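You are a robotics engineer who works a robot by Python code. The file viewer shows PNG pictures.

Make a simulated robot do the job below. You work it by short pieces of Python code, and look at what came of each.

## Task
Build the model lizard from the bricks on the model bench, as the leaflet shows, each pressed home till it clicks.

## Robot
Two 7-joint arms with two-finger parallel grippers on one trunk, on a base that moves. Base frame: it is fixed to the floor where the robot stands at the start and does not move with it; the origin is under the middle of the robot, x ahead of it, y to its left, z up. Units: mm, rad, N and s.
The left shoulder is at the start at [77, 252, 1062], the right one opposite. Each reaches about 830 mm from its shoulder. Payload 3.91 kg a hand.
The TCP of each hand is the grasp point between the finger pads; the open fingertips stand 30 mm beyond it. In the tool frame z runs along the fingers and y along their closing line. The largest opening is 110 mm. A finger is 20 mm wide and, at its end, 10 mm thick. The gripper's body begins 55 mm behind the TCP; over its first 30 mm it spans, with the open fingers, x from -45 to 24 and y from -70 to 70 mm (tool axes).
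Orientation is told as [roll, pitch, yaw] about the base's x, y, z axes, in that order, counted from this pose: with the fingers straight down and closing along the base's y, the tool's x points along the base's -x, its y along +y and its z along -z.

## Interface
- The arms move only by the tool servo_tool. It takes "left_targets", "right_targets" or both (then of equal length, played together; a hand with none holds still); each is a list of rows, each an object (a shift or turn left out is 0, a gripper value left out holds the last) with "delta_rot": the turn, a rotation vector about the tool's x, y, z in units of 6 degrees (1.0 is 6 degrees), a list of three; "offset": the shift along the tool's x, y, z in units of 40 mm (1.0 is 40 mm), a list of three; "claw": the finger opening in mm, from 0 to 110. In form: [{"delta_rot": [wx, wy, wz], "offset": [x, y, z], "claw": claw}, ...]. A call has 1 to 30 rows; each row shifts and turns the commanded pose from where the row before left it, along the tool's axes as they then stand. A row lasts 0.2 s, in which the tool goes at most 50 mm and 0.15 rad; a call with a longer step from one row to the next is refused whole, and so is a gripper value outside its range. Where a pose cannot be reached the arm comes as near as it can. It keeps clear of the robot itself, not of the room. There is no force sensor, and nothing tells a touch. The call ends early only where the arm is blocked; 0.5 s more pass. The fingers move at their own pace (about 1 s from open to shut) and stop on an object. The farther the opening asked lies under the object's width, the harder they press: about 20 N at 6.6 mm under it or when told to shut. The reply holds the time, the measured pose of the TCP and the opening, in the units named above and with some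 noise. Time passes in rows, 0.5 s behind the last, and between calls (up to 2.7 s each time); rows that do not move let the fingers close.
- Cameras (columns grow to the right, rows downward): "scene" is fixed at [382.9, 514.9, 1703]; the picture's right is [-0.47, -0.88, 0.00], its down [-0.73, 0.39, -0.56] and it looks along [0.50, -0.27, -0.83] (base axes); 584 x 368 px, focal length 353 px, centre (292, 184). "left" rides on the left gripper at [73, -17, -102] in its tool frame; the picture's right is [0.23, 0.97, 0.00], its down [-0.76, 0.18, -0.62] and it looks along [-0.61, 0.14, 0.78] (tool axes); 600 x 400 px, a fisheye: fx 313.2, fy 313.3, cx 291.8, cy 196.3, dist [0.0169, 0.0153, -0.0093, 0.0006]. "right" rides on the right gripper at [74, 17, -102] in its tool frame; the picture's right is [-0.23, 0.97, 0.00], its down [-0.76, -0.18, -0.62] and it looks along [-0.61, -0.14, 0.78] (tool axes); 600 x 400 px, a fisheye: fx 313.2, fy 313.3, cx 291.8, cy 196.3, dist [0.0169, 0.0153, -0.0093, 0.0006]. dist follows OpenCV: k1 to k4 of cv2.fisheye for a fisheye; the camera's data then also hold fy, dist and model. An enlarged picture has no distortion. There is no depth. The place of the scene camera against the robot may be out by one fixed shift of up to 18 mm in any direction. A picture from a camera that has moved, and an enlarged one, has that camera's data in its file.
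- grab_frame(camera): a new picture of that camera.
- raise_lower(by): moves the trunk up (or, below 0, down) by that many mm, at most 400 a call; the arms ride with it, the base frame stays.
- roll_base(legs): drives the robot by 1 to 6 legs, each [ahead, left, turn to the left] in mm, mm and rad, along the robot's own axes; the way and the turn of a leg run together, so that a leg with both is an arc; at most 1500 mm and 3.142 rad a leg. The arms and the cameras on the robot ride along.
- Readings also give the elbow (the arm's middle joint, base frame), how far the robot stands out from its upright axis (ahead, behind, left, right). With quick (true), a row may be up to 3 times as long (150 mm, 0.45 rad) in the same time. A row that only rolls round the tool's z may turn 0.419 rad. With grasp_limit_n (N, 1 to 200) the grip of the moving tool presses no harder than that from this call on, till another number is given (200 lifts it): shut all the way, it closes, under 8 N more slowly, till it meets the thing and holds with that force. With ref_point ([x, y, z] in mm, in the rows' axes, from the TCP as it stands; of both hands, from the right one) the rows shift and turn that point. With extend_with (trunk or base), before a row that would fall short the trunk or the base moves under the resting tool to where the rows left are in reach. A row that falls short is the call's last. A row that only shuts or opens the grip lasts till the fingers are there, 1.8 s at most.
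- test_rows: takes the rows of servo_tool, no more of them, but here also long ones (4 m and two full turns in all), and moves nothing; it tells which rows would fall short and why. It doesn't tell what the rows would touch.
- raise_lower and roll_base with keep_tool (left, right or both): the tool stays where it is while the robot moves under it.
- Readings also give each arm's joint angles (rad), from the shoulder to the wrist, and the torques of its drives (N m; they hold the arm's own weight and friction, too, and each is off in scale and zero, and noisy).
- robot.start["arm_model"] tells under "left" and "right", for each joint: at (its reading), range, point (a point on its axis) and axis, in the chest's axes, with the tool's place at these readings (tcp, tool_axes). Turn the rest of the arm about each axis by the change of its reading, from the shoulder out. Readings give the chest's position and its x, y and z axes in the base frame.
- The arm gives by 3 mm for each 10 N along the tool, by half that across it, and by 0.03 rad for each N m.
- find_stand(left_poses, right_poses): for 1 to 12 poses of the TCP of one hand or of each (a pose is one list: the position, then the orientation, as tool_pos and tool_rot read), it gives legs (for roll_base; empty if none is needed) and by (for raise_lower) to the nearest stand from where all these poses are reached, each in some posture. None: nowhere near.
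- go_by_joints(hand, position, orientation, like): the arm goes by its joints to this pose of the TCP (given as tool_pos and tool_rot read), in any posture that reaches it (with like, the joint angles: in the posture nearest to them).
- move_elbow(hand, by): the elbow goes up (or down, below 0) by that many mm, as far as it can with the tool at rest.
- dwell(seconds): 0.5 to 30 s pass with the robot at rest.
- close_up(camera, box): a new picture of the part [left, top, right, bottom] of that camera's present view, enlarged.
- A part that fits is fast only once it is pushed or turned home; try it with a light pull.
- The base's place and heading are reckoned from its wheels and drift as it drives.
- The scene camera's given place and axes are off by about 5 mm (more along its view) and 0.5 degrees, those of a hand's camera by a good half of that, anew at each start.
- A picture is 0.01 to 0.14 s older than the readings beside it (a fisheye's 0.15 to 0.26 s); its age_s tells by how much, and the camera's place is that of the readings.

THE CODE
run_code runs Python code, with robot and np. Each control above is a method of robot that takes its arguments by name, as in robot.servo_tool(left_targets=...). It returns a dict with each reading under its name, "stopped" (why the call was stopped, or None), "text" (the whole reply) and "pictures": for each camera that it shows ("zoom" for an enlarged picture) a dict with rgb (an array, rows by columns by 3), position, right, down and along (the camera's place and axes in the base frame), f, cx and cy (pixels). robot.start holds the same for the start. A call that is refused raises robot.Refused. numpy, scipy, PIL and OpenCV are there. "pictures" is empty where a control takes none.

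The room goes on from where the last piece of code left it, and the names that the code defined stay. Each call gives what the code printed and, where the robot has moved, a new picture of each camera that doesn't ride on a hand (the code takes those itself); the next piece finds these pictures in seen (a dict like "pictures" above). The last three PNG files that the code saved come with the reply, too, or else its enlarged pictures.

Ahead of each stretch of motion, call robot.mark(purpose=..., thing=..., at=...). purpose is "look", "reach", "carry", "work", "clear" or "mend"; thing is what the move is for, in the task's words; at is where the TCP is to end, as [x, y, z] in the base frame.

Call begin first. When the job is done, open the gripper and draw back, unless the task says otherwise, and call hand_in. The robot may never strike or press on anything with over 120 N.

Request:
begin()

```text
The code runs in /workdir/runs/start0.
time: 0.0
left_tool_pos: [514.1, 168.4, 1066.0]
left_tool_rot: [0.0, 0.002, 0.0]
left_gripper_width: 110.2
left_joint angles: [2.293, 0.559, -1.204, 1.616, 1.744, -2.011, 1.124]
left_joint torques: [18.85, 0.32, 8.29, -1.53, -0.12, 0.24, 0.06]
left_elbow: [369.7, 404.2, 1120.2]
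right_tool_pos: [328.7, -162.4, 1018.0]
right_tool_rot: [-0.001, -0.002, -0.001]
right_gripper_width: 110.1
right_joint angles: [2.089, 0.653, -0.951, 2.346, 1.986, -2.009, 1.775]
right_joint torques: [8.77, 0.18, 5.29, -2.37, 0.11, -0.07, 0.02]
right_elbow: [357.3, -434.6, 1066.9]
trunk travel left (down, up): [-325.0, 189.0]
robot x, y, heading: [0.9, 0.3, 0.002]
stands out: [564.0, 311.0, 481.0, 511.0]
chest position: [59.5, 1.3, 1072.7]
chest axes: [[0.8457, 0.0, -0.5337], [0.0, 1.0, 0.0], [0.5337, 0.0, 0.8457]]
at 0 s; pictures: scene
```

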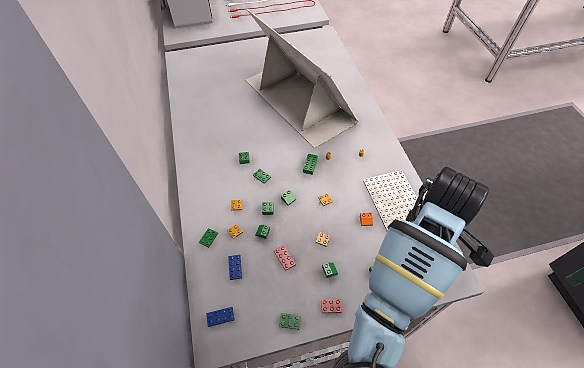

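```python
import numpy as np, cv2
from PIL import Image
print(robot.start.keys())
print(robot.start['arm_model'])
def save(p,name):
    Image.fromarray(np.asarray(p['rgb']).astype(np.uint8)).save(name)
def info(p):
    return {k:v for k,v in p.items() if k!='rgb'}
L=robot.grab_frame(camera='left'); print(L['text']); pl=L['pictures']['left']; save(pl,'l.png'); print(info(pl))
R=robot.grab_frame(camera='right'); pr=R['pictures']['right']; save(pr,'r.png'); print(info(pr))
Z=robot.close_up(camera='scene',box=[180,130,440,350]); pz=Z['pictures']['zoom']; save(pz,'z.png'); print(info(pz), pz['rgb'].shape)
```

```text
dict_keys(['stopped', 'text', 'time', 'left_tool_pos', 'left_tool_rot', 'left_gripper_width', 'left_joint angles', 'left_joint torques', 'left_elbow', 'right_tool_pos', 'right_tool_rot', 'right_gripper_width', 'right_joint angles', 'right_joint torques', 'right_elbow', 'trunk travel left (down, up)', 'robot x, y, heading', 'stands out', 'chest position', 'chest axes', 'pictures', 'arm_model'])
{'left': {'at': [2.29371, 0.55816, -1.20515, 1.61687, 1.74306, -2.0101, 1.12329], 'range': [[-1.15192, 2.96706], [-0.40143, 2.56563], [-2.56563, 2.56563], [0.03491, 2.51327], [-2.86234, 2.86234], [-2.00713, 2.00713], [-3.00197, 3.00197]], 'point': [[20.0, 182.0, 0.0], [20.0, 252.0, 0.0], [83.5, 304.9, 56.0], [235.7, 404.5, 204.6], [265.3, 339.1, 278.2], [287.2, 168.7, 397.0], [316.5, 168.7, 350.5]], 'axis': [[0.0, -1.0, 0.0], [-0.6616, 0.0, 0.7499], [-0.6361, -0.5296, -0.5612], [0.7599, -0.3033, -0.575], [-0.1048, 0.8157, -0.5689], [-0.7624, -0.4332, -0.4808], [-0.5334, 0.0, 0.8459]], 'slides': [False, False, False, False, False, False, False], 'tcp': [388.5, 168.7, 236.3], 'tool_axes': [[-0.8459, -0.0006, -0.5334], [-0.0005, 1.0, -0.0003], [0.5334, 0.0, -0.8459]]}, 'right':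 {'at': [2.08898, 0.65345, -0.95051, 2.3466, 1.98653, -2.00818, 1.7757], 'range': [[-1.15192, 2.96706], [-0.40143, 2.56563], [-2.56563, 2.56563], [0.03491, 2.51327], [-2.86234, 2.86234], [-2.00713, 2.00713], [-3.00197, 3.00197]], 'point': [[20.0, -182.0, 0.0], [20.0, -252.0, 0.0], [88.9, -312.7, 39.3], [253.8, -434.9, 153.4], [234.0, -347.2, 203.1], [154.3, -161.9, 257.4], [183.6, -161.9, 210.9]], 'axis': [[0.0, -1.0, 0.0], [0.4953, 0.0, -0.8687], [0.6898, -0.608, 0.3932], [-0.71, -0.4615, 0.5318], [-0.3817, 0.8869, 0.2601], [0.8281, 0.2032, 0.5225], [0.5336, 0.0, -0.8457]], 'slides': [False, False, False, False, False, False, False], 'tcp': [255.7, -161.9, 96.8], 'tool_axes': [[-0.8457, 0.0002, -0.5336], [0.0002, 1.0, 0.0001], [0.5336, 0.0, -0.8457]]}}
taken
{'position': array([ 440.5,  152.4, 1166.9]), 'right': array([-2.272e-01,  9.738e-01, -3.000e-04]), 'down': array([0.7615, 0.1778, 0.6233]), 'along': array([ 0.607 ,  0.1414, -0.782 ]), 'f': 313.2, 'cx': 291.8, 'cy': 196.3, 'fy': 313.3, 'dist': array([ 0.0169,  0.0153, -0.0093,  0.0006]), 'model': 'fisheye', 'age_s': 0.24}
{'position': array([ 255.7, -143.6, 1121. ]), 'right': array([ 0.2269,  0.9739, -0.001 ]), 'down': array([ 0.7619, -0.1769,  0.6232]), 'along': array([ 0.6067, -0.1422, -0.7821]), 'f': 313.2, 'cx': 291.8, 'cy': 196.3, 'fy': 313.3, 'dist': array([ 0.0169,  0.0153, -0.0093,  0.0006]), 'model': 'fisheye', 'age_s': 0.191}
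{'position': array([ 382.9,  514.9, 1703. ]), 'right': array([-0.4706, -0.8824,  0.    ]), 'down': array([-0.729 ,  0.3888, -0.5633]), 'along': array([ 0.4971, -0.2651, -0.8262]), 'f': 590.7, 'cx': 261.9, 'cy': 90.3, 'age_s': 0.132} (368, 584, 3)
at 0 s; pictures: l.png, r.png, z.png
```

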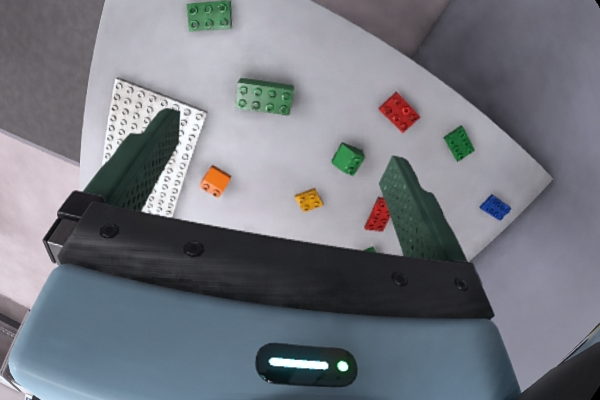

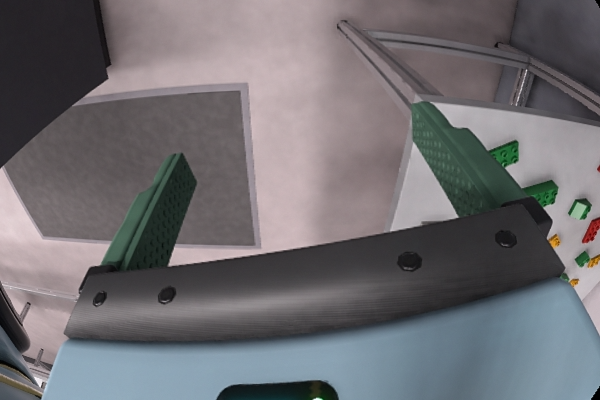

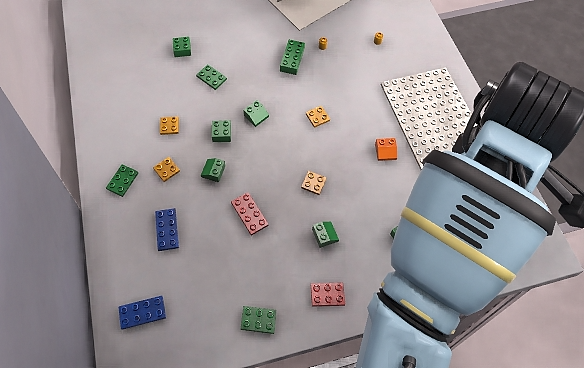

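```python
Z=robot.close_up(camera='scene',box=[210,0,420,160]); pz=Z['pictures']['zoom']; save(pz,'z.png'); print(info(pz), pz['rgb'].shape)
S=robot.grab_frame(camera='scene'); ps=S['pictures']['scene']; print(info(ps))
im=Image.fromarray(ps['rgb']).resize((1752,1104),Image.LANCZOS); im.save('s.png')
```

```text
{'position': array([ 382.9,  514.9, 1703. ]), 'right': array([-0.4706, -0.8824,  0.    ]), 'down': array([-0.729 ,  0.3888, -0.5633]), 'along': array([ 0.4971, -0.2651, -0.8262]), 'f': 812.2, 'cx': 239.1, 'cy': 423.2, 'age_s': 0.132} (368, 584, 3)
{'position': array([ 382.9,  514.9, 1703. ]), 'right': array([-0.4706, -0.8824,  0.    ]), 'down': array([-0.729 ,  0.3888, -0.5633]), 'along': array([ 0.4971, -0.2651, -0.8262]), 'f': 353.1, 'cx': 292.0, 'cy': 184.0, 'age_s': 0.132}
at 0 s; pictures: z.png, s.png
```

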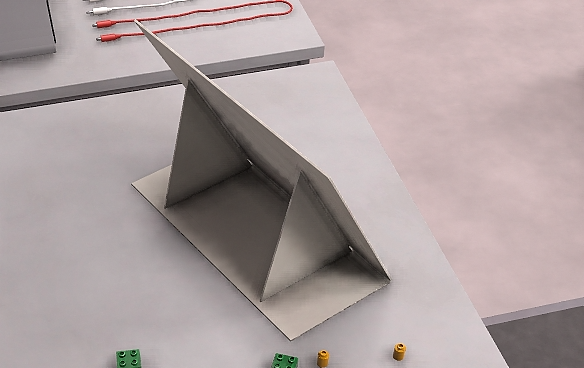

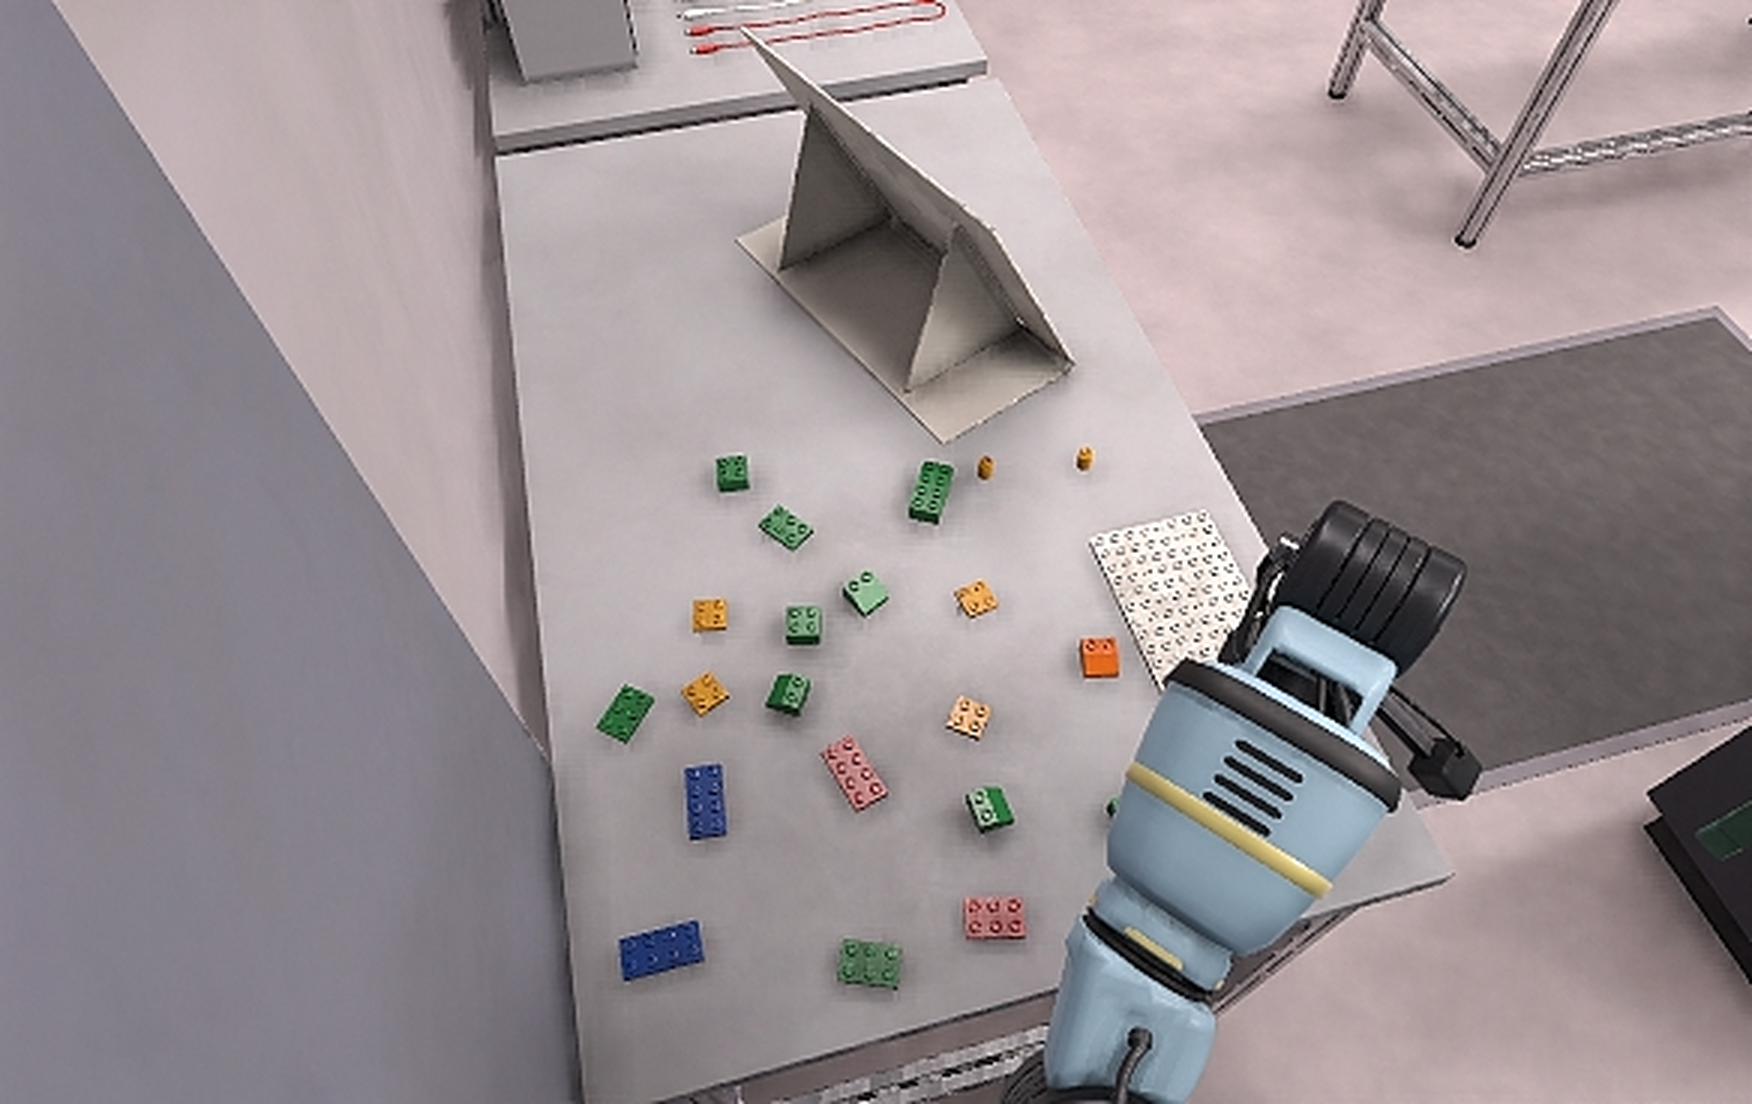

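```python
def ray(p,u,v):
    if p.get('model')=='fisheye':
        K=np.array([[p['f'],0,p['cx']],[0,p['fy'],p['cy']],[0,0,1]])
        x,y=cv2.fisheye.undistortPoints(np.array([[[u,v]]],float),K,np.array(p['dist'],float))[0,0]
    else:
        x=(u-p['cx'])/p['f']; y=(v-p['cy'])/p.get('fy',p['f'])
    d=x*np.array(p['right'])+y*np.array(p['down'])+np.array(p['along'])
    return np.array(p['position'],float), d/np.linalg.norm(d)
def onz(p,u,v,z):
    o,d=ray(p,u,v); return o+d*(z-o[2])/d[2]
def proj(p,X):
    X=np.atleast_2d(np.array(X,float))-np.array(p['position'])
    c=np.stack([X@np.array(p['right']),X@np.array(p['down']),X@np.array(p['along'])],1)
    if p.get('model')=='fisheye':
        r=np.hypot(c[:,0],c[:,1]); th=np.arctan2(r,c[:,2]); k=p['dist']
        td=th*(1+k[0]*th**2+k[1]*th**4+k[2]*th**6+k[3]*th**8)
        s=td/np.maximum(r,1e-9)
        return np.stack([p['cx']+p['f']*c[:,0]*s,p['cy']+p['fy']*c[:,1]*s],1)
    return np.stack([p['cx']+p['f']*c[:,0]/c[:,2],p['cy']+p.get('fy',p['f'])*c[:,1]/c[:,2]],1)
def tri(rays):
    A=np.zeros((3,3)); b=np.zeros(3)
    for o,d in rays:
        M=np.eye(3)-np.outer(d,d); A+=M; b+=M@o
    X=np.linalg.solve(A,b)
    return X,[np.linalg.norm(np.cross(X-o,d)) for o,d in rays]
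for n,a,b in [('red23',(331.5,305.7),(399,111)),('green23',(290,321),(459,142)),('blue',(220.5,316.5),(495,207)),('yel',(323,239),(309,199)),('orange',(366.5,219),(216,181)),('gs',(330,269),(348,158))]:
    print(n,tri([ray(ps,*a),ray(pl,*b)]))
```

```text
red23 (array([551.19864958, 314.88986456, 815.13482793]), [np.float64(0.18590467840213842), np.float64(0.18590467840199404)])
green23 (array([568.18199307, 421.68205348, 812.14538548]), [np.float64(0.3147582421179226), np.float64(0.31475824211775183)])
blue (array([658.63457904, 565.72584067, 810.31855496]), [np.float64(1.4081359867526475), np.float64(1.4081359867525982)])
yel (array([714.87122248, 241.25831301, 813.88248835]), [np.float64(1.0775234396154272), np.float64(1.0775234396153746)])
orange (array([705.69520484, 105.57138765, 824.46031695]), [np.float64(1.9750487227340652), np.float64(1.9750487227341489)])
gs (array([630.30361174, 271.22758878, 822.16429718]), [np.float64(0.7840271349108963), np.float64(0.7840271349107828)])
at 0 s; pictures: none, as the robot has not moved
```

```python
ZT=806
def s3(u,v,z=ZT): return onz(ps,(u+.5)/3-.5,(v+.5)/3-.5,z).round(0)
for n,uv in dict(t_nr=(1452,877),t_fr=(1000,80),t_fl=(497,155),t_nl=(585,1100),t_n=(1050,992),st1=(736,240),st2=(942,442),st3=(1074,370),pl1=(1090,540),pl2=(1207,511),pl3=(1160,685)).items(): print(n,s3(*uv))
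for n,uv in dict(pa=(119,77),pb=(207,112),pc=(173,217),tc=(552,179),te=(330,13),te2=(85,140),te3=(104,0)).items(): print(n,onz(pl,*uv,ZT).round(0))
# leaflet top corners guess
for z in (950,1000,1050): print(z,s3(742,29,z),s3(992,228,z))
# top-down mosaic
def ortho(p,x0,x1,y0,y1,z,res=1.0):
    xs=np.arange(x1,x0,-res); ys=np.arange(y1,y0,-res)
    X,Y=np.meshgrid(xs,ys,indexing='ij')
    uv=proj(p,np.stack([X.ravel(),Y.ravel(),np.full(X.size,z)],1)).astype(np.float32)
    return cv2.remap(np.asarray(p['rgb']),uv[:,0].reshape(X.shape),uv[:,1].reshape(X.shape),cv2.INTER_CUBIC)
Image.fromarray(ortho(ps,200,1700,-600,800,ZT,1.5)).save('o.png')
```

```text
t_nr [400. -47. 806.]
t_fr [1582. -330.  806.]
t_fl [1755.  377.  806.]
t_nl [584. 659. 806.]
t_n [483. 305. 806.]
st1 [1437.  158.  806.]
st2 [1020.   94.  806.]
st3 [1042.  -96.  806.]
pl1 [833.  25. 806.]
pl2 [ 806. -105.  806.]
pl3 [664.  62. 806.]
pa [582. -40. 806.]
pb [613.  83. 806.]
pc [807.  38. 806.]
tc [576. 663. 806.]
te [463. 200. 806.]
te2 [ 686. -105.  806.]
te3 [484. -64. 806.]
950 [1645.   40.  950.] [1155.  -38.  950.]
1000 [1561.   72. 1000.] [1103.   -2. 1000.]
1050 [1477.  103. 1050.] [1052.   35. 1050.]
at 0 s; pictures: o.png
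```

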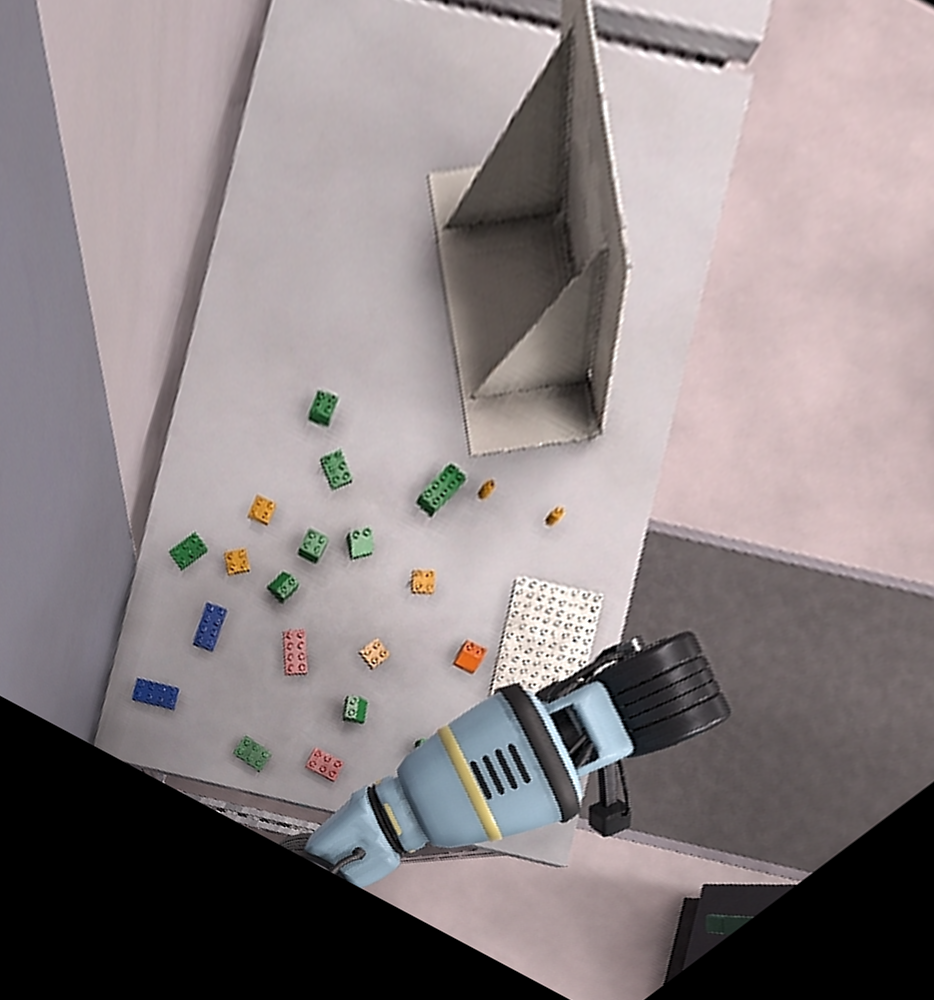

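```python
from scipy.spatial.transform import Rotation as Rot, Slerp
R0=np.diag([-1.,1,-1])
def rpy2R(r): return Rot.from_euler('xyz',r).as_matrix()@R0
def R2rpy(R): return Rot.from_matrix(R@R0.T).as_euler('xyz')
def Ryaw(a): return rpy2R([0,0,a])
def pose6(p,R): return [float(x) for x in list(p)+list(R2rpy(R))]
def rows_between(poses,claws=None):
    rows=[]
    for i in range(1,len(poses)):
        (p0,Ra),(p1,Rb)=poses[i-1],poses[i]
        r={'offset':[float(x) for x in Ra.T@(np.array(p1)-np.array(p0))/40],'delta_rot':[float(x) for x in Rot.from_matrix(Ra.T@Rb).as_rotvec()/np.radians(6)]}
        if claws is not None and claws[i-1] is not None: r['claw']=float(claws[i-1])
        rows.append(r)
    return rows
st=robot.start
def meas(r,h): return np.array(r[h+'_tool_pos'],float), rpy2R(r[h+'_tool_rot'])
B={'g22far':(1003*0+732,472),'g23pl':(786,527),'g24':(931,490),'eye1':(986,466),'eye2':(1085,457),'gs1':(865,592),'y1':(976,598),'y2':(709,614),'g22':(803,623),'y3':(705,693),'gs2':(789,693),'g23pl2':(626,713),'os':(1099,656),'y4':(969,717),'gs3':(990,807),'g23pl3':(870,963)}
for k,uv in B.items(): print(k,s3(*uv,z=818))
for P in ([1070,320,830],[865,520,830],[705,-10,850],[905,-20,830]):
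    for h in ('left','right'):
        r=robot.find_stand(**{h+'_poses':[P+[0,0,0]]}); print(P,h,r['text'])
r=robot.find_stand(left_poses=[[1070,320,830,0,0,0],[865,520,830,0,0,0],[705,-10,850,0,0,-.24],[905,-20,830,0,0,0],[500,100,830,0,0,0]]); print(r['text'])
```

```text
g22far [1080.  318.  818.]
g23pl [988. 298. 818.]
g24 [960. 143. 818.]
eye1 [960.  75. 818.]
eye2 [920. -26. 818.]
gs1 [880. 263. 818.]
y1 [822. 170. 818.]
y2 [929. 409. 818.]
g22 [877. 333. 818.]
y3 [852. 446. 818.]
gs2 [815. 377. 818.]
g23pl2 [867. 518. 818.]
os [712. 101. 818.]
y4 [716. 242. 818.]
gs3 [633. 270. 818.]
g23pl3 [568. 423. 818.]
[1070, 320, 830] left legs: [[675.0, -300.0, 0.0]]
by: 0.0
[1070, 320, 830] right legs: [[300.0, 375.0, 0.0], [0.0, 0.0, 1.047]]
by: 0.0
[865, 520, 830] left legs: [[300.0, 300.0, 0.0]]
by: 0.0
[865, 520, 830] right legs: [[300.0, 375.0, 0.0], [0.0, 0.0, 0.524]]
by: 0.0
[705, -10, 850] left legs: [[150.0, -150.0, 0.0]]
by: 0.0
[705, -10, 850] right legs: [[75.0, 75.0, 0.0], [0.0, 0.0, 0.262]]
by: 0.0
[905, -20, 830] left legs: [[300.0, -300.0, 0.0]]
by: -100.0
[905, -20, 830] right legs: [[300.0, 300.0, 0.0]]
by: -100.0
legs: [[300.0, 300.0, 0.0], [0.0, 0.0, -1.047]]
by: 0.0
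at 0 s; pictures: scene
```

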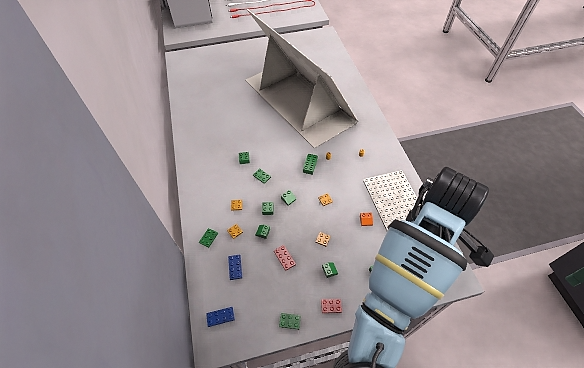

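```python
print(tri([ray(ps,1648/3,793/3),ray(pr,106,63)]), tri([ray(ps,1645/3,826/3),ray(pr,107,79)]))
print('mat',tri([ray(ps,1718/3,307/3),ray(pr,44,238)]), onz(pr,248,83,0), onz(pr,260,247,0))
print('wall floor',s3(497,400,0),s3(520,700,0),s3(490,200,0))
print('wall floor L',onz(pl,415,52,0),onz(pl,440,0,0))
print('leg R',onz(pr,343,23,0))
CAMR=np.array([74,17,-102.]); CAML=np.array([73,-17,-102.])
tgt=np.array([1240,-20,940.])
p0,Rr0=meas(st,'right')
for P,rpy in [([760,-400,1100],[0,-0.85,0.75]),([780,-380,1080],[0,-0.9,0.75]),([740,-450,1100],[0,-0.85,0.85])]:
    R=rpy2R(rpy); c=np.array(P)+R@CAMR; d=R.T@(tgt-c)
    print(P,c.round(),np.linalg.norm(d).round(),np.degrees(np.arctan2(-d[0],d[2])).round(),np.degrees(np.arctan2(d[1],d[2])).round(), (np.array([.14,-.9,.4])@(c-tgt)/np.linalg.norm(d)).round(2))
    print(robot.test_rows(right_targets=rows_between([(p0,Rr0),(P,R)]))['text'])
```

```text
(array([ 335.21435026, -874.13383174,   67.1182156 ]), [np.float64(30.25844060272673), np.float64(30.258440602726864)]) (array([ 343.38737507, -818.81744983,  125.55310902]), [np.float64(25.424893544296836), np.float64(25.424893544297024)])
mat (array([ 1091.3453503 , -2035.04152433,    12.1125917 ]), [np.float64(9.741463140692886), np.float64(9.741463140693199)]) [ 568.32878222 -383.55631437    0.        ] [1423.12476296 -590.70109057    0.        ]
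wall floor [2146.  504.    0.] [1427.  677.    0.] [2815.  322.    0.]
wall floor L [555.11434309 660.78766306   0.        ] [328.67605503 682.85909058   0.        ]
leg R [425.51287446  -4.15888683   0.        ]
[760, -400, 1100] [ 657. -473. 1112.] 758.0 28.0 -6.0 0.52
right hand would fall short: row 1 (row 1: the arm is stretched; short by 6.0 mm and 0.017 rad; no clear posture reaches the last pose from here; it does with the base 100.0 mm ahead and 0.0 to the left; it does with the tool turned by [-0.262, -0.227, -0.401] rad about the base axes; with extend_with the robot looks for a place from which the rows are in reach)
[780, -380, 1080] [ 676. -453. 1085.] 726.0 27.0 -6.0 0.51
right hand would fall short: row 1 (row 1: the arm is stretched; short by 9.0 mm and 0.017 rad; no clear posture reaches the last pose from here; it does with the base 100.0 mm ahead and 0.0 to the left; it does with the tool turned by [-0.244, -0.227, -0.401] rad about the base axes; with extend_with the robot looks for a place from which the rows are in reach)
[740, -450, 1100] [ 644. -533. 1112.] 805.0 29.0 -9.0 0.56
right hand would fall short: row 1 (row 1: the arm is stretched; short by 23.0 mm and 0.052 rad; no clear posture reaches the last pose from here; it does with the base 100.0 mm ahead and 0.0 to the left; it does with the tool turned by [-0.227, -0.262, -0.401] rad about the base axes; with extend_with the robot looks for a place from which the rows are in reach)
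at 0 s; pictures: scene
```

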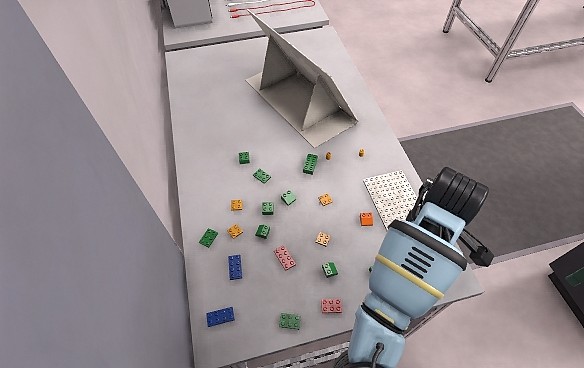

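```python
CMD={h:meas(st,h) for h in ('left','right')}
LAST=st
def interp_path(start,wps,vmax=46,wmax=0.135,blend=40,ease=True,nmin=1):
    # start (p,R); wps list of (p,R); smooth path with rounded corners, eased at both ends
    pts=[start]+[(np.array(p,float),R) for p,R in wps]
    dense=[]
    for i in range(1,len(pts)):
        (pa,Ra),(pb,Rb)=pts[i-1],pts[i]
        rv=Rot.from_matrix(Ra.T@Rb).as_rotvec()
        c=max(np.linalg.norm(pb-pa)/vmax,np.linalg.norm(rv)/wmax,1e-3)
        n=max(2,int(np.ceil(c*40)))
        for k in range(n): dense.append((pa+(pb-pa)*k/n,Ra@Rot.from_rotvec(rv*k/n).as_matrix()))
    dense.append(pts[-1])
    P=np.array([d[0] for d in dense]); Rs=Rot.from_matrix(np.array([d[1] for d in dense]))
    if len(pts)>2 and blend>0:
        w=max(1,int(blend/vmax*40)); Q=P.copy()
        for i in range(len(P)):
            ww=min(w,i,len(P)-1-i); Q[i]=P[i-ww:i+ww+1].mean(0)
        P=Q
    dc=np.maximum(np.linalg.norm(np.diff(P,axis=0),axis=1)/vmax,(Rs[:-1].inv()*Rs[1:]).magnitude()/wmax)+1e-9
    s=np.concatenate([[0],np.cumsum(dc)]); T=s[-1]
    n=max(nmin,int(np.ceil(T+(1.2 if ease and T>0.6 else 0))))
    wts=np.ones(n)
    if ease and n>=3: wts[0]=0.5; wts[-1]=0.4
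    while (wts/wts.sum()*T).max()>1.05:
        n+=1; wts=np.ones(n); wts[0]=0.5; wts[-1]=0.4
    ss=np.clip(np.cumsum(wts)/wts.sum()*T,0,T); sl=Slerp(s,Rs)
    out=[(np.array([np.interp(x,s,P[:,j]) for j in range(3)]),sl(x).as_matrix()) for x in ss]
    out[-1]=pts[-1]
    return out
def short(r,h):
    return f"t={r['time']} {h} pos={r[h+'_tool_pos']} rot={r[h+'_tool_rot']} w={r[h+'_gripper_width']} elbow={r[h+'_elbow']} stopped={r['stopped']}"
def run_poses(h,poses,claws=None,**kw):
    global LAST
    i=0
    while i<len(poses):
        seg=poses[i:i+30]; cl=None if claws is None else claws[i:i+30]
        r=robot.servo_tool(**{h+'_targets':rows_between([CMD[h]]+seg,cl)},**kw); LAST=r
        if r['stopped']:
            print('STOPPED',r['text']); CMD[h]=meas(r,h); return r
        CMD[h]=seg[-1]; i+=30
    print(short(r,h)); return r
def move(h,wps,claw=None,test=False,kw={},**k):
    poses=interp_path(CMD[h],wps,**k)
    claws=None if claw is None else [claw]*len(poses)
    if test:
        t=robot.test_rows(**{h+'_targets':rows_between([CMD[h]]+poses[:30],None)})['text']; print(len(poses),t); return t
    return run_poses(h,poses,claws,**kw)
P=[750,-375,1090]; R=rpy2R([0,-0.85,0.75])
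t=move('right',[(P,R)],test=True)
if 'would fall short' not in t:
    robot.mark(purpose='look',thing='leaflet',at=P)
    move('right',[(P,R)])
    pr=robot.grab_frame(camera='right')['pictures']['right']; save(pr,'r.png')
```

```text
12 every row is in reach
t=3.2 right pos=[748.2, -374.1, 1088.7] rot=[0.003, -0.848, 0.749] w=110.1 elbow=[360.8, -420.4, 1106.3] stopped=None
at 3 s; pictures: scene, r.png
```

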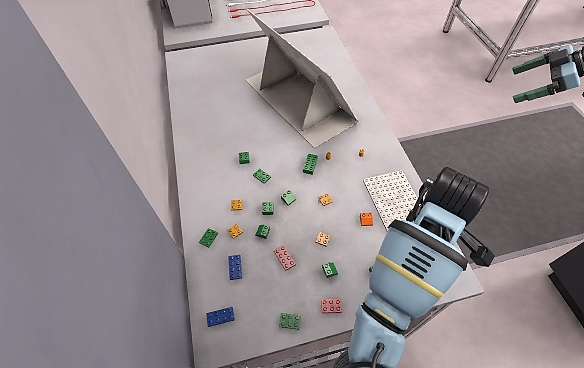

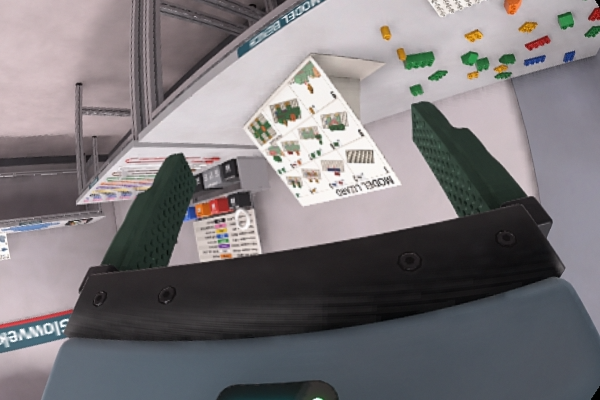

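```python
def zoom(cam,box): return robot.close_up(camera=cam,box=[float(b) for b in box])['pictures']['zoom']
z0=zoom('right',[200,45,440,210]); save(z0,'z.png'); print(info(z0),z0['rgb'].shape)
tiles=[]
for y in (45,85,125,150):
    for x in (235,275,310):
        tiles.append(zoom('right',[x,y,x+99,y+66]))
print(info(tiles[0]))
```

```text
{'position': array([ 645.7, -446.9, 1101.7]), 'right': array([-0.5559,  0.813 ,  0.1734]), 'down': array([ 0.1484, -0.1082,  0.983 ]), 'along': array([ 0.8179,  0.5721, -0.0605]), 'f': 681.7, 'cx': 222.1, 'cy': 476.4, 'age_s': 0.174} (600, 600, 3)
{'position': array([ 645.7, -446.9, 1101.7]), 'right': array([-0.5559,  0.813 ,  0.1734]), 'down': array([ 0.1484, -0.1082,  0.983 ]), 'along': array([ 0.8179,  0.5721, -0.0605]), 'f': 1741.9, 'cx': 344.6, 'cy': 1002.1, 'age_s': 0.174}
at 3 s; pictures: z.png
```

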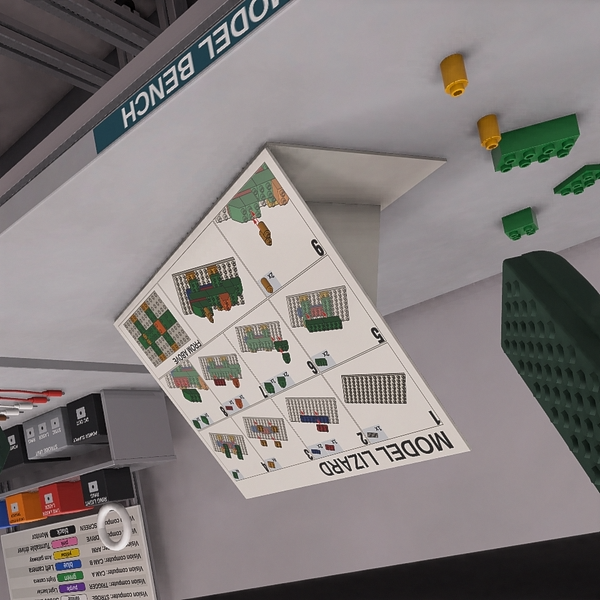

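```python
cs=[(470,451),(246,498),(113,322),(267,147)]  # TL,TR,BR,BL of the sheet
def dirc(p,u,v): return ray(p,u,v)[1]
D=np.array([dirc(z0,*c) for c in cs])
# parallelogram: a*D0 + c*D2 = b*D1 + d*D3
A=np.stack([D[2],-D[1],-D[3]],1); c_,b_,d_=np.linalg.solve(A,-D[0])
Cn=np.array([D[0],b_*D[1],c_*D[2],d_*D[3]]); o=z0['position']
sc=(ZT+3-o[2])/Cn[3][2]; Cw=o+Cn*sc; print(Cw.round(), np.linalg.norm(Cw[1]-Cw[0]),np.linalg.norm(Cw[3]-Cw[0]))
tiles=[]
for y in (40,80,120):
    for x in (232,275,318):
        tiles.append(zoom('right',[x,y,x+90,y+90]))
def rect(tiles,a0,a1,b0,b1,W,H):
    a,b=np.meshgrid(np.linspace(a0,a1,W),np.linspace(b0,b1,H))
    X=Cw[0]+a.reshape(-1,1)*(Cw[1]-Cw[0])+b.reshape(-1,1)*(Cw[3]-Cw[0])
    acc=np.zeros((H,W,3)); ws=np.zeros((H,W))
    for t in tiles:
        uv=proj(t,X).astype(np.float32); u=uv[:,0].reshape(H,W); v=uv[:,1].reshape(H,W)
        w=np.clip(np.minimum(np.minimum(u,599-u),np.minimum(v,599-v))/20,0,1)
        acc+=cv2.remap(np.asarray(t['rgb']),u,v,cv2.INTER_CUBIC)*w[...,None]; ws+=w
    return np.clip(acc/np.maximum(ws,1e-6)[...,None]*1.25,0,255).astype(np.uint8)
Image.fromarray(rect(tiles,0,1,0,1,1680,1188)).save('leaf.png')
```

```text
[[1022.   90. 1081.]
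 [1454.  154. 1078.]
 [1475.   -4.  807.]
 [1042.  -68.  809.]] 437.4600196066088 315.17894225243
at 3 s; pictures: leaf.png
```

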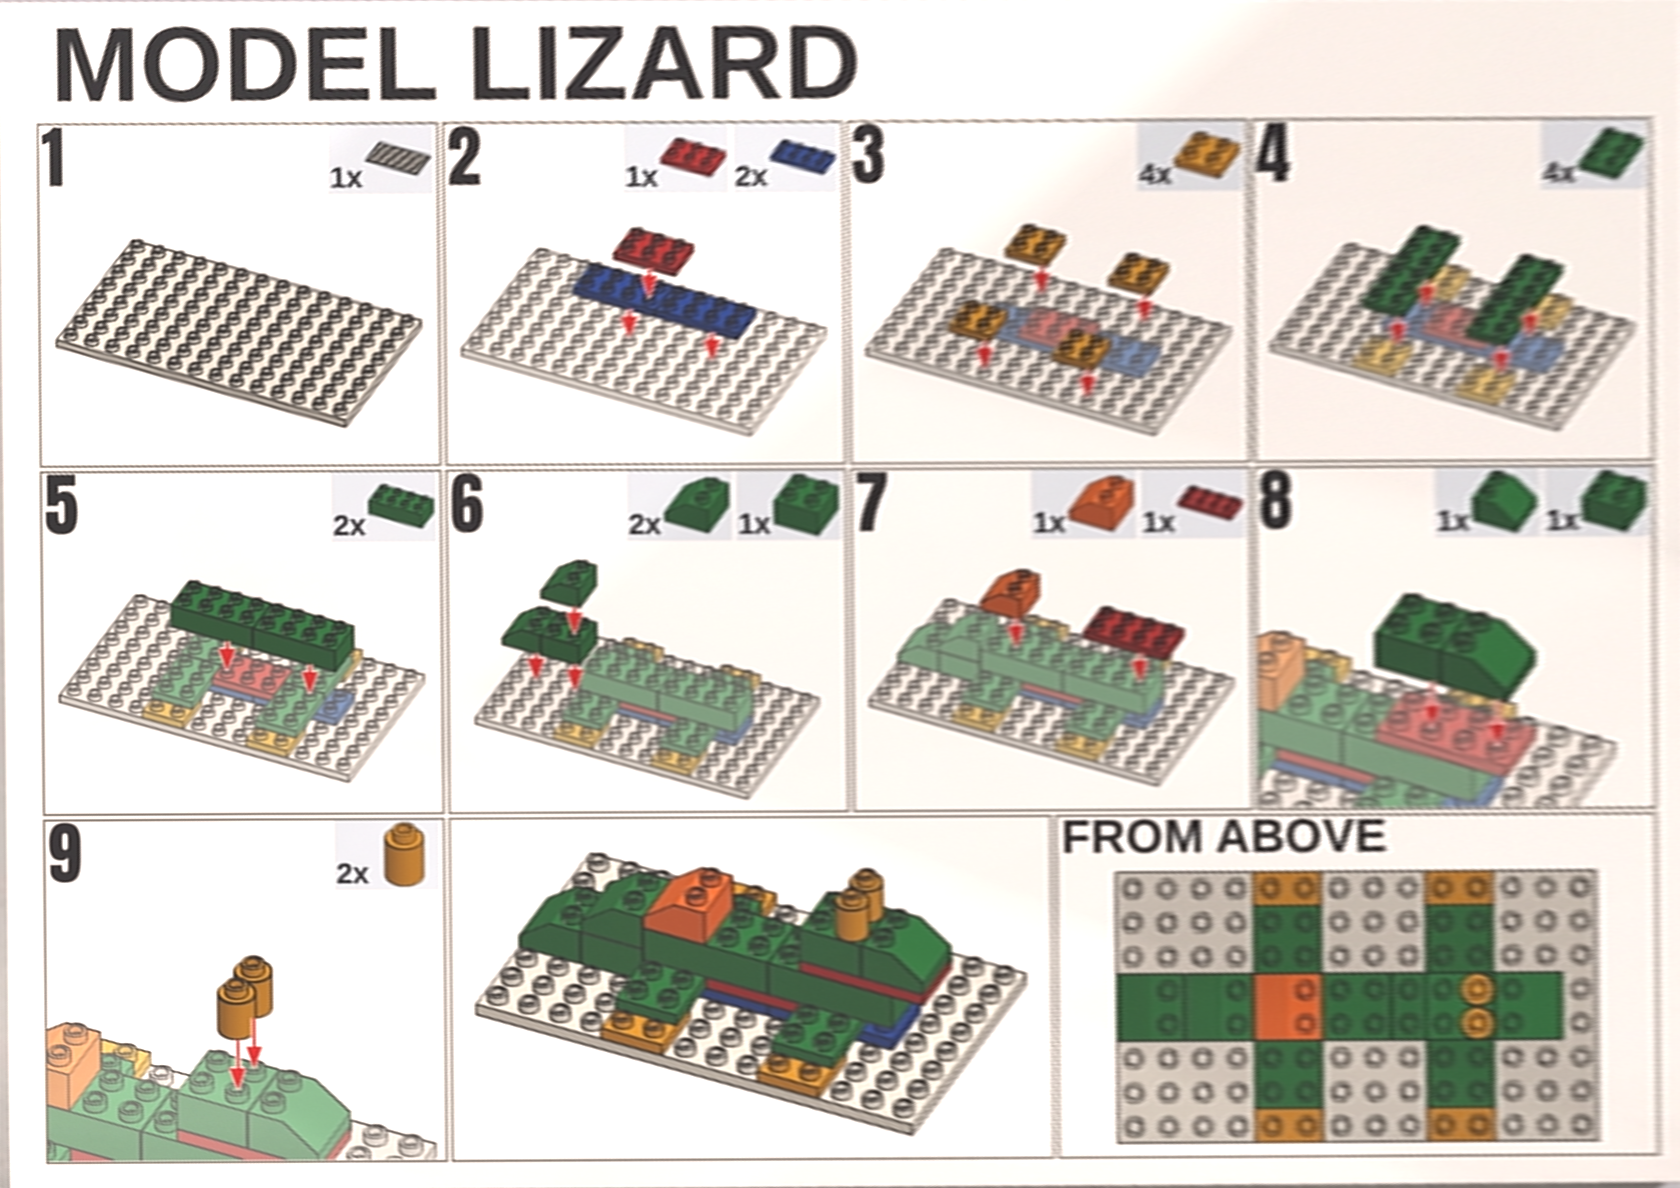

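```python
Image.fromarray(rect(tiles,0.26,1,0.1,0.39,1860,520)).save('a.png')
Image.fromarray(rect(tiles,0.02,0.76,0.39,0.69,1860,540)).save('b.png')
Image.fromarray(rect(tiles,0.26,1,0.68,0.99,1860,560)).save('c.png')
```

```text
at 3 s; pictures: a.png, b.png, c.png
```

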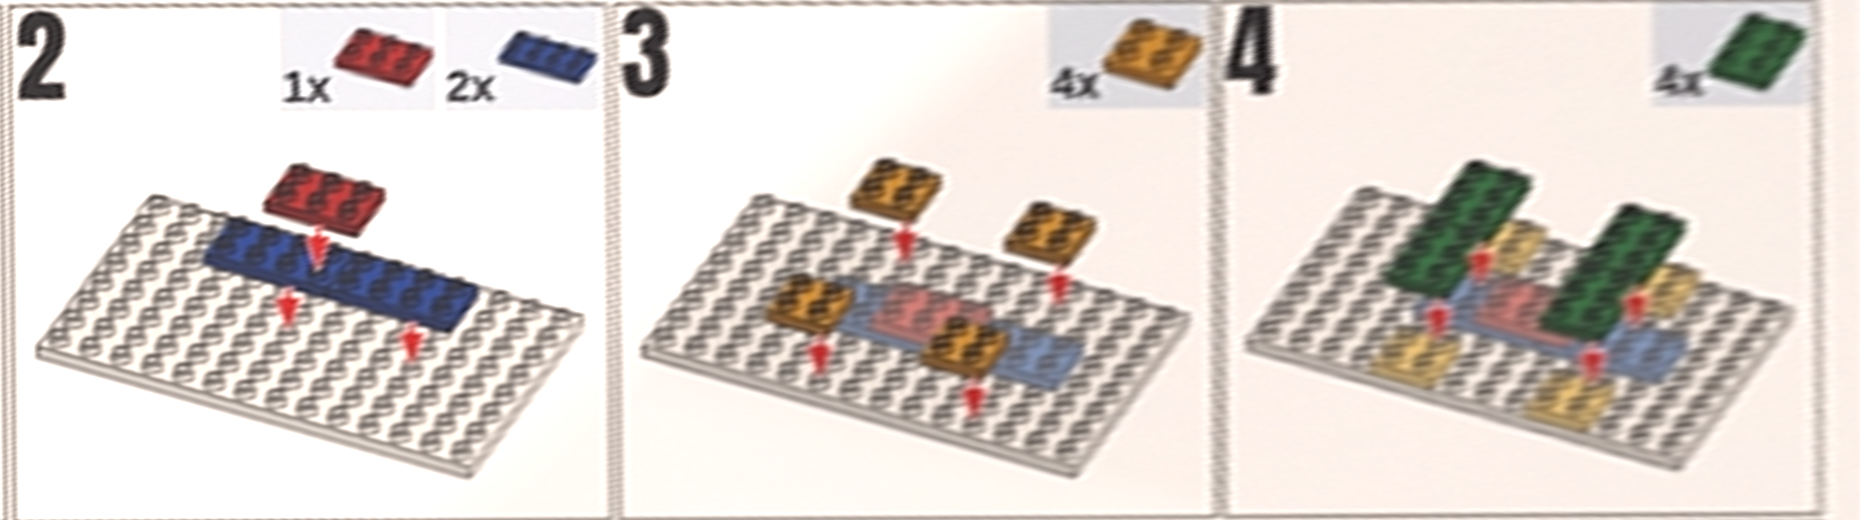

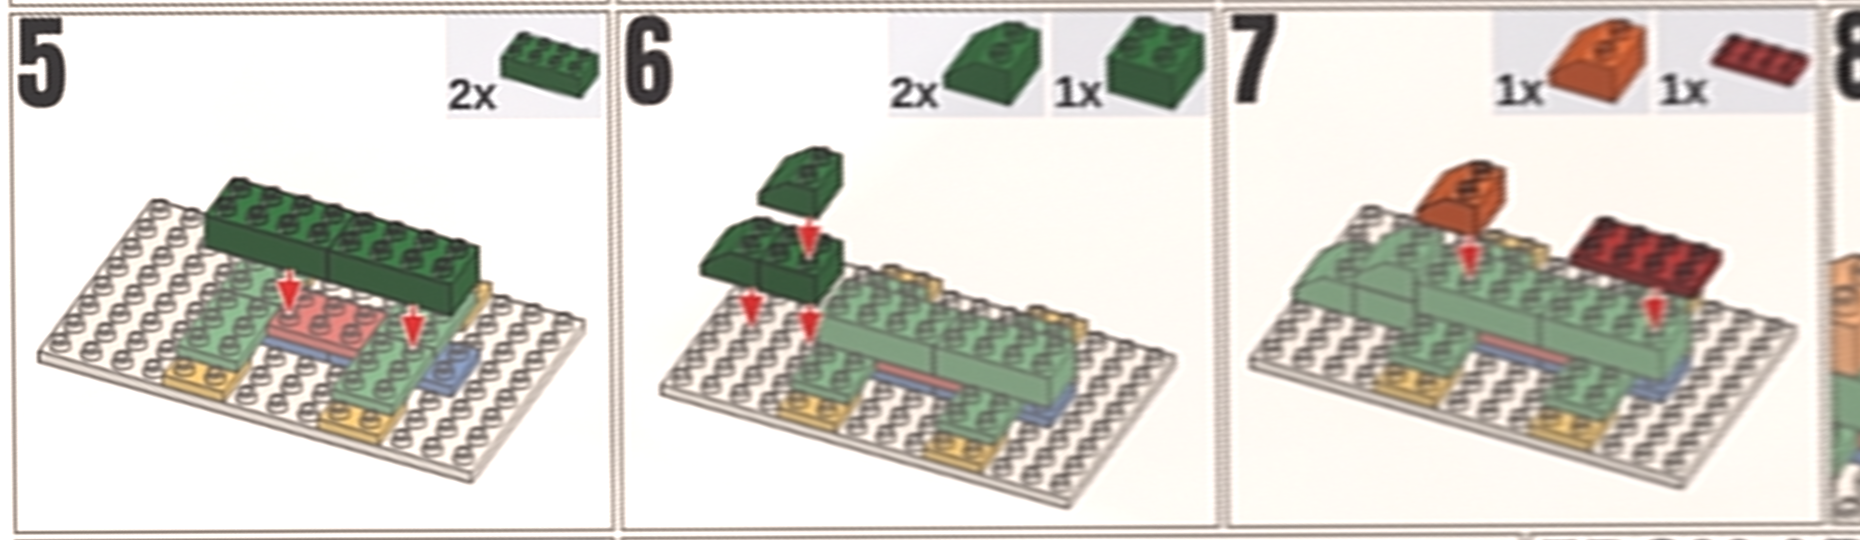

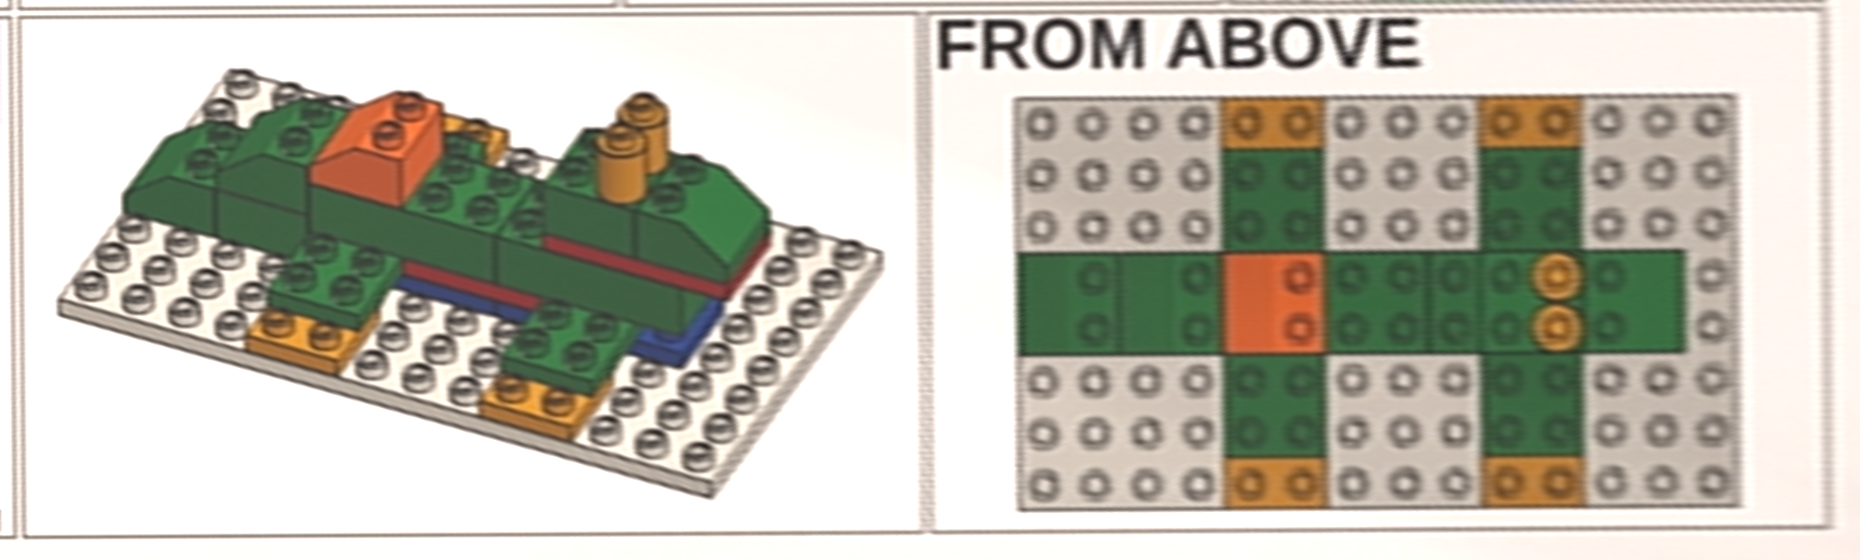

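```python
def az_int(r1,r2):
    (o1,d1),(o2,d2)=r1,r2
    t=np.linalg.solve(np.stack([d1[:2],-d2[:2]],1),(o2-o1)[:2]); return (o1+t[0]*d1).round(),(o2+t[1]*d2).round()
print(az_int(ray(ps,100,127),ray(pr,523,120)),az_int(ray(ps,180,250),ray(pr,513,82)))
pl=robot.grab_frame(camera='left')['pictures']['left']
za=zoom('left',[330,0,600,270]); save(za,'a.png')
zb=zoom('left',[90,0,340,250]); save(zb,'b.png')
# leaflet check: affine camera from plate corners in final picture (c.png coordinates)
im=cv2.imread('c.png')[:,:930].copy()
O=np.array([58,298.]); ei=(np.array([712,481.])-O)/14; ej=(np.array([230,68.])-O)/8; ez=np.array([0,-15.3])
MODEL=[('blue',4,3,4,2,0,1),('blue',8,3,4,2,0,1),('red23',6,3,3,2,1,1),('y',4,0,2,2,0,1),('y',9,0,2,2,0,1),('g',4,1,2,3,1,1),('g',9,1,2,3,1,1),('G',4,3,4,2,2,3),('G',8,3,4,2,2,3),('s',0,3,2,2,0,3),('b',2,3,2,2,0,3),('s',2,3,2,2,3,3),('o',4,3,2,2,5,3),('r',9,3,4,2,5,1),('b',9,3,2,2,6,3),('s',11,3,2,2,6,3),('e',10,3,1,1,9,3)]
im=cv2.resize(im,None,fx=2,fy=2,interpolation=cv2.INTER_CUBIC)
for n,i,j,a,b,l,h in MODEL:
    q=[O+ei*x+ej*j+ez*z for x,z in [(i,l),(i+a,l),(i+a,l+h),(i,l+h)]]
    cv2.polylines(im,[np.int32(np.array(q)*2)],True,(255,0,255),1)
cv2.imwrite('d.png',im)
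```

```text
(array([ 850.,  596., 1309.]), array([850., 596., 948.])) (array([846., 594., 858.]), array([846., 594., 825.]))
at 3 s; pictures: a.png, b.png, d.png
```

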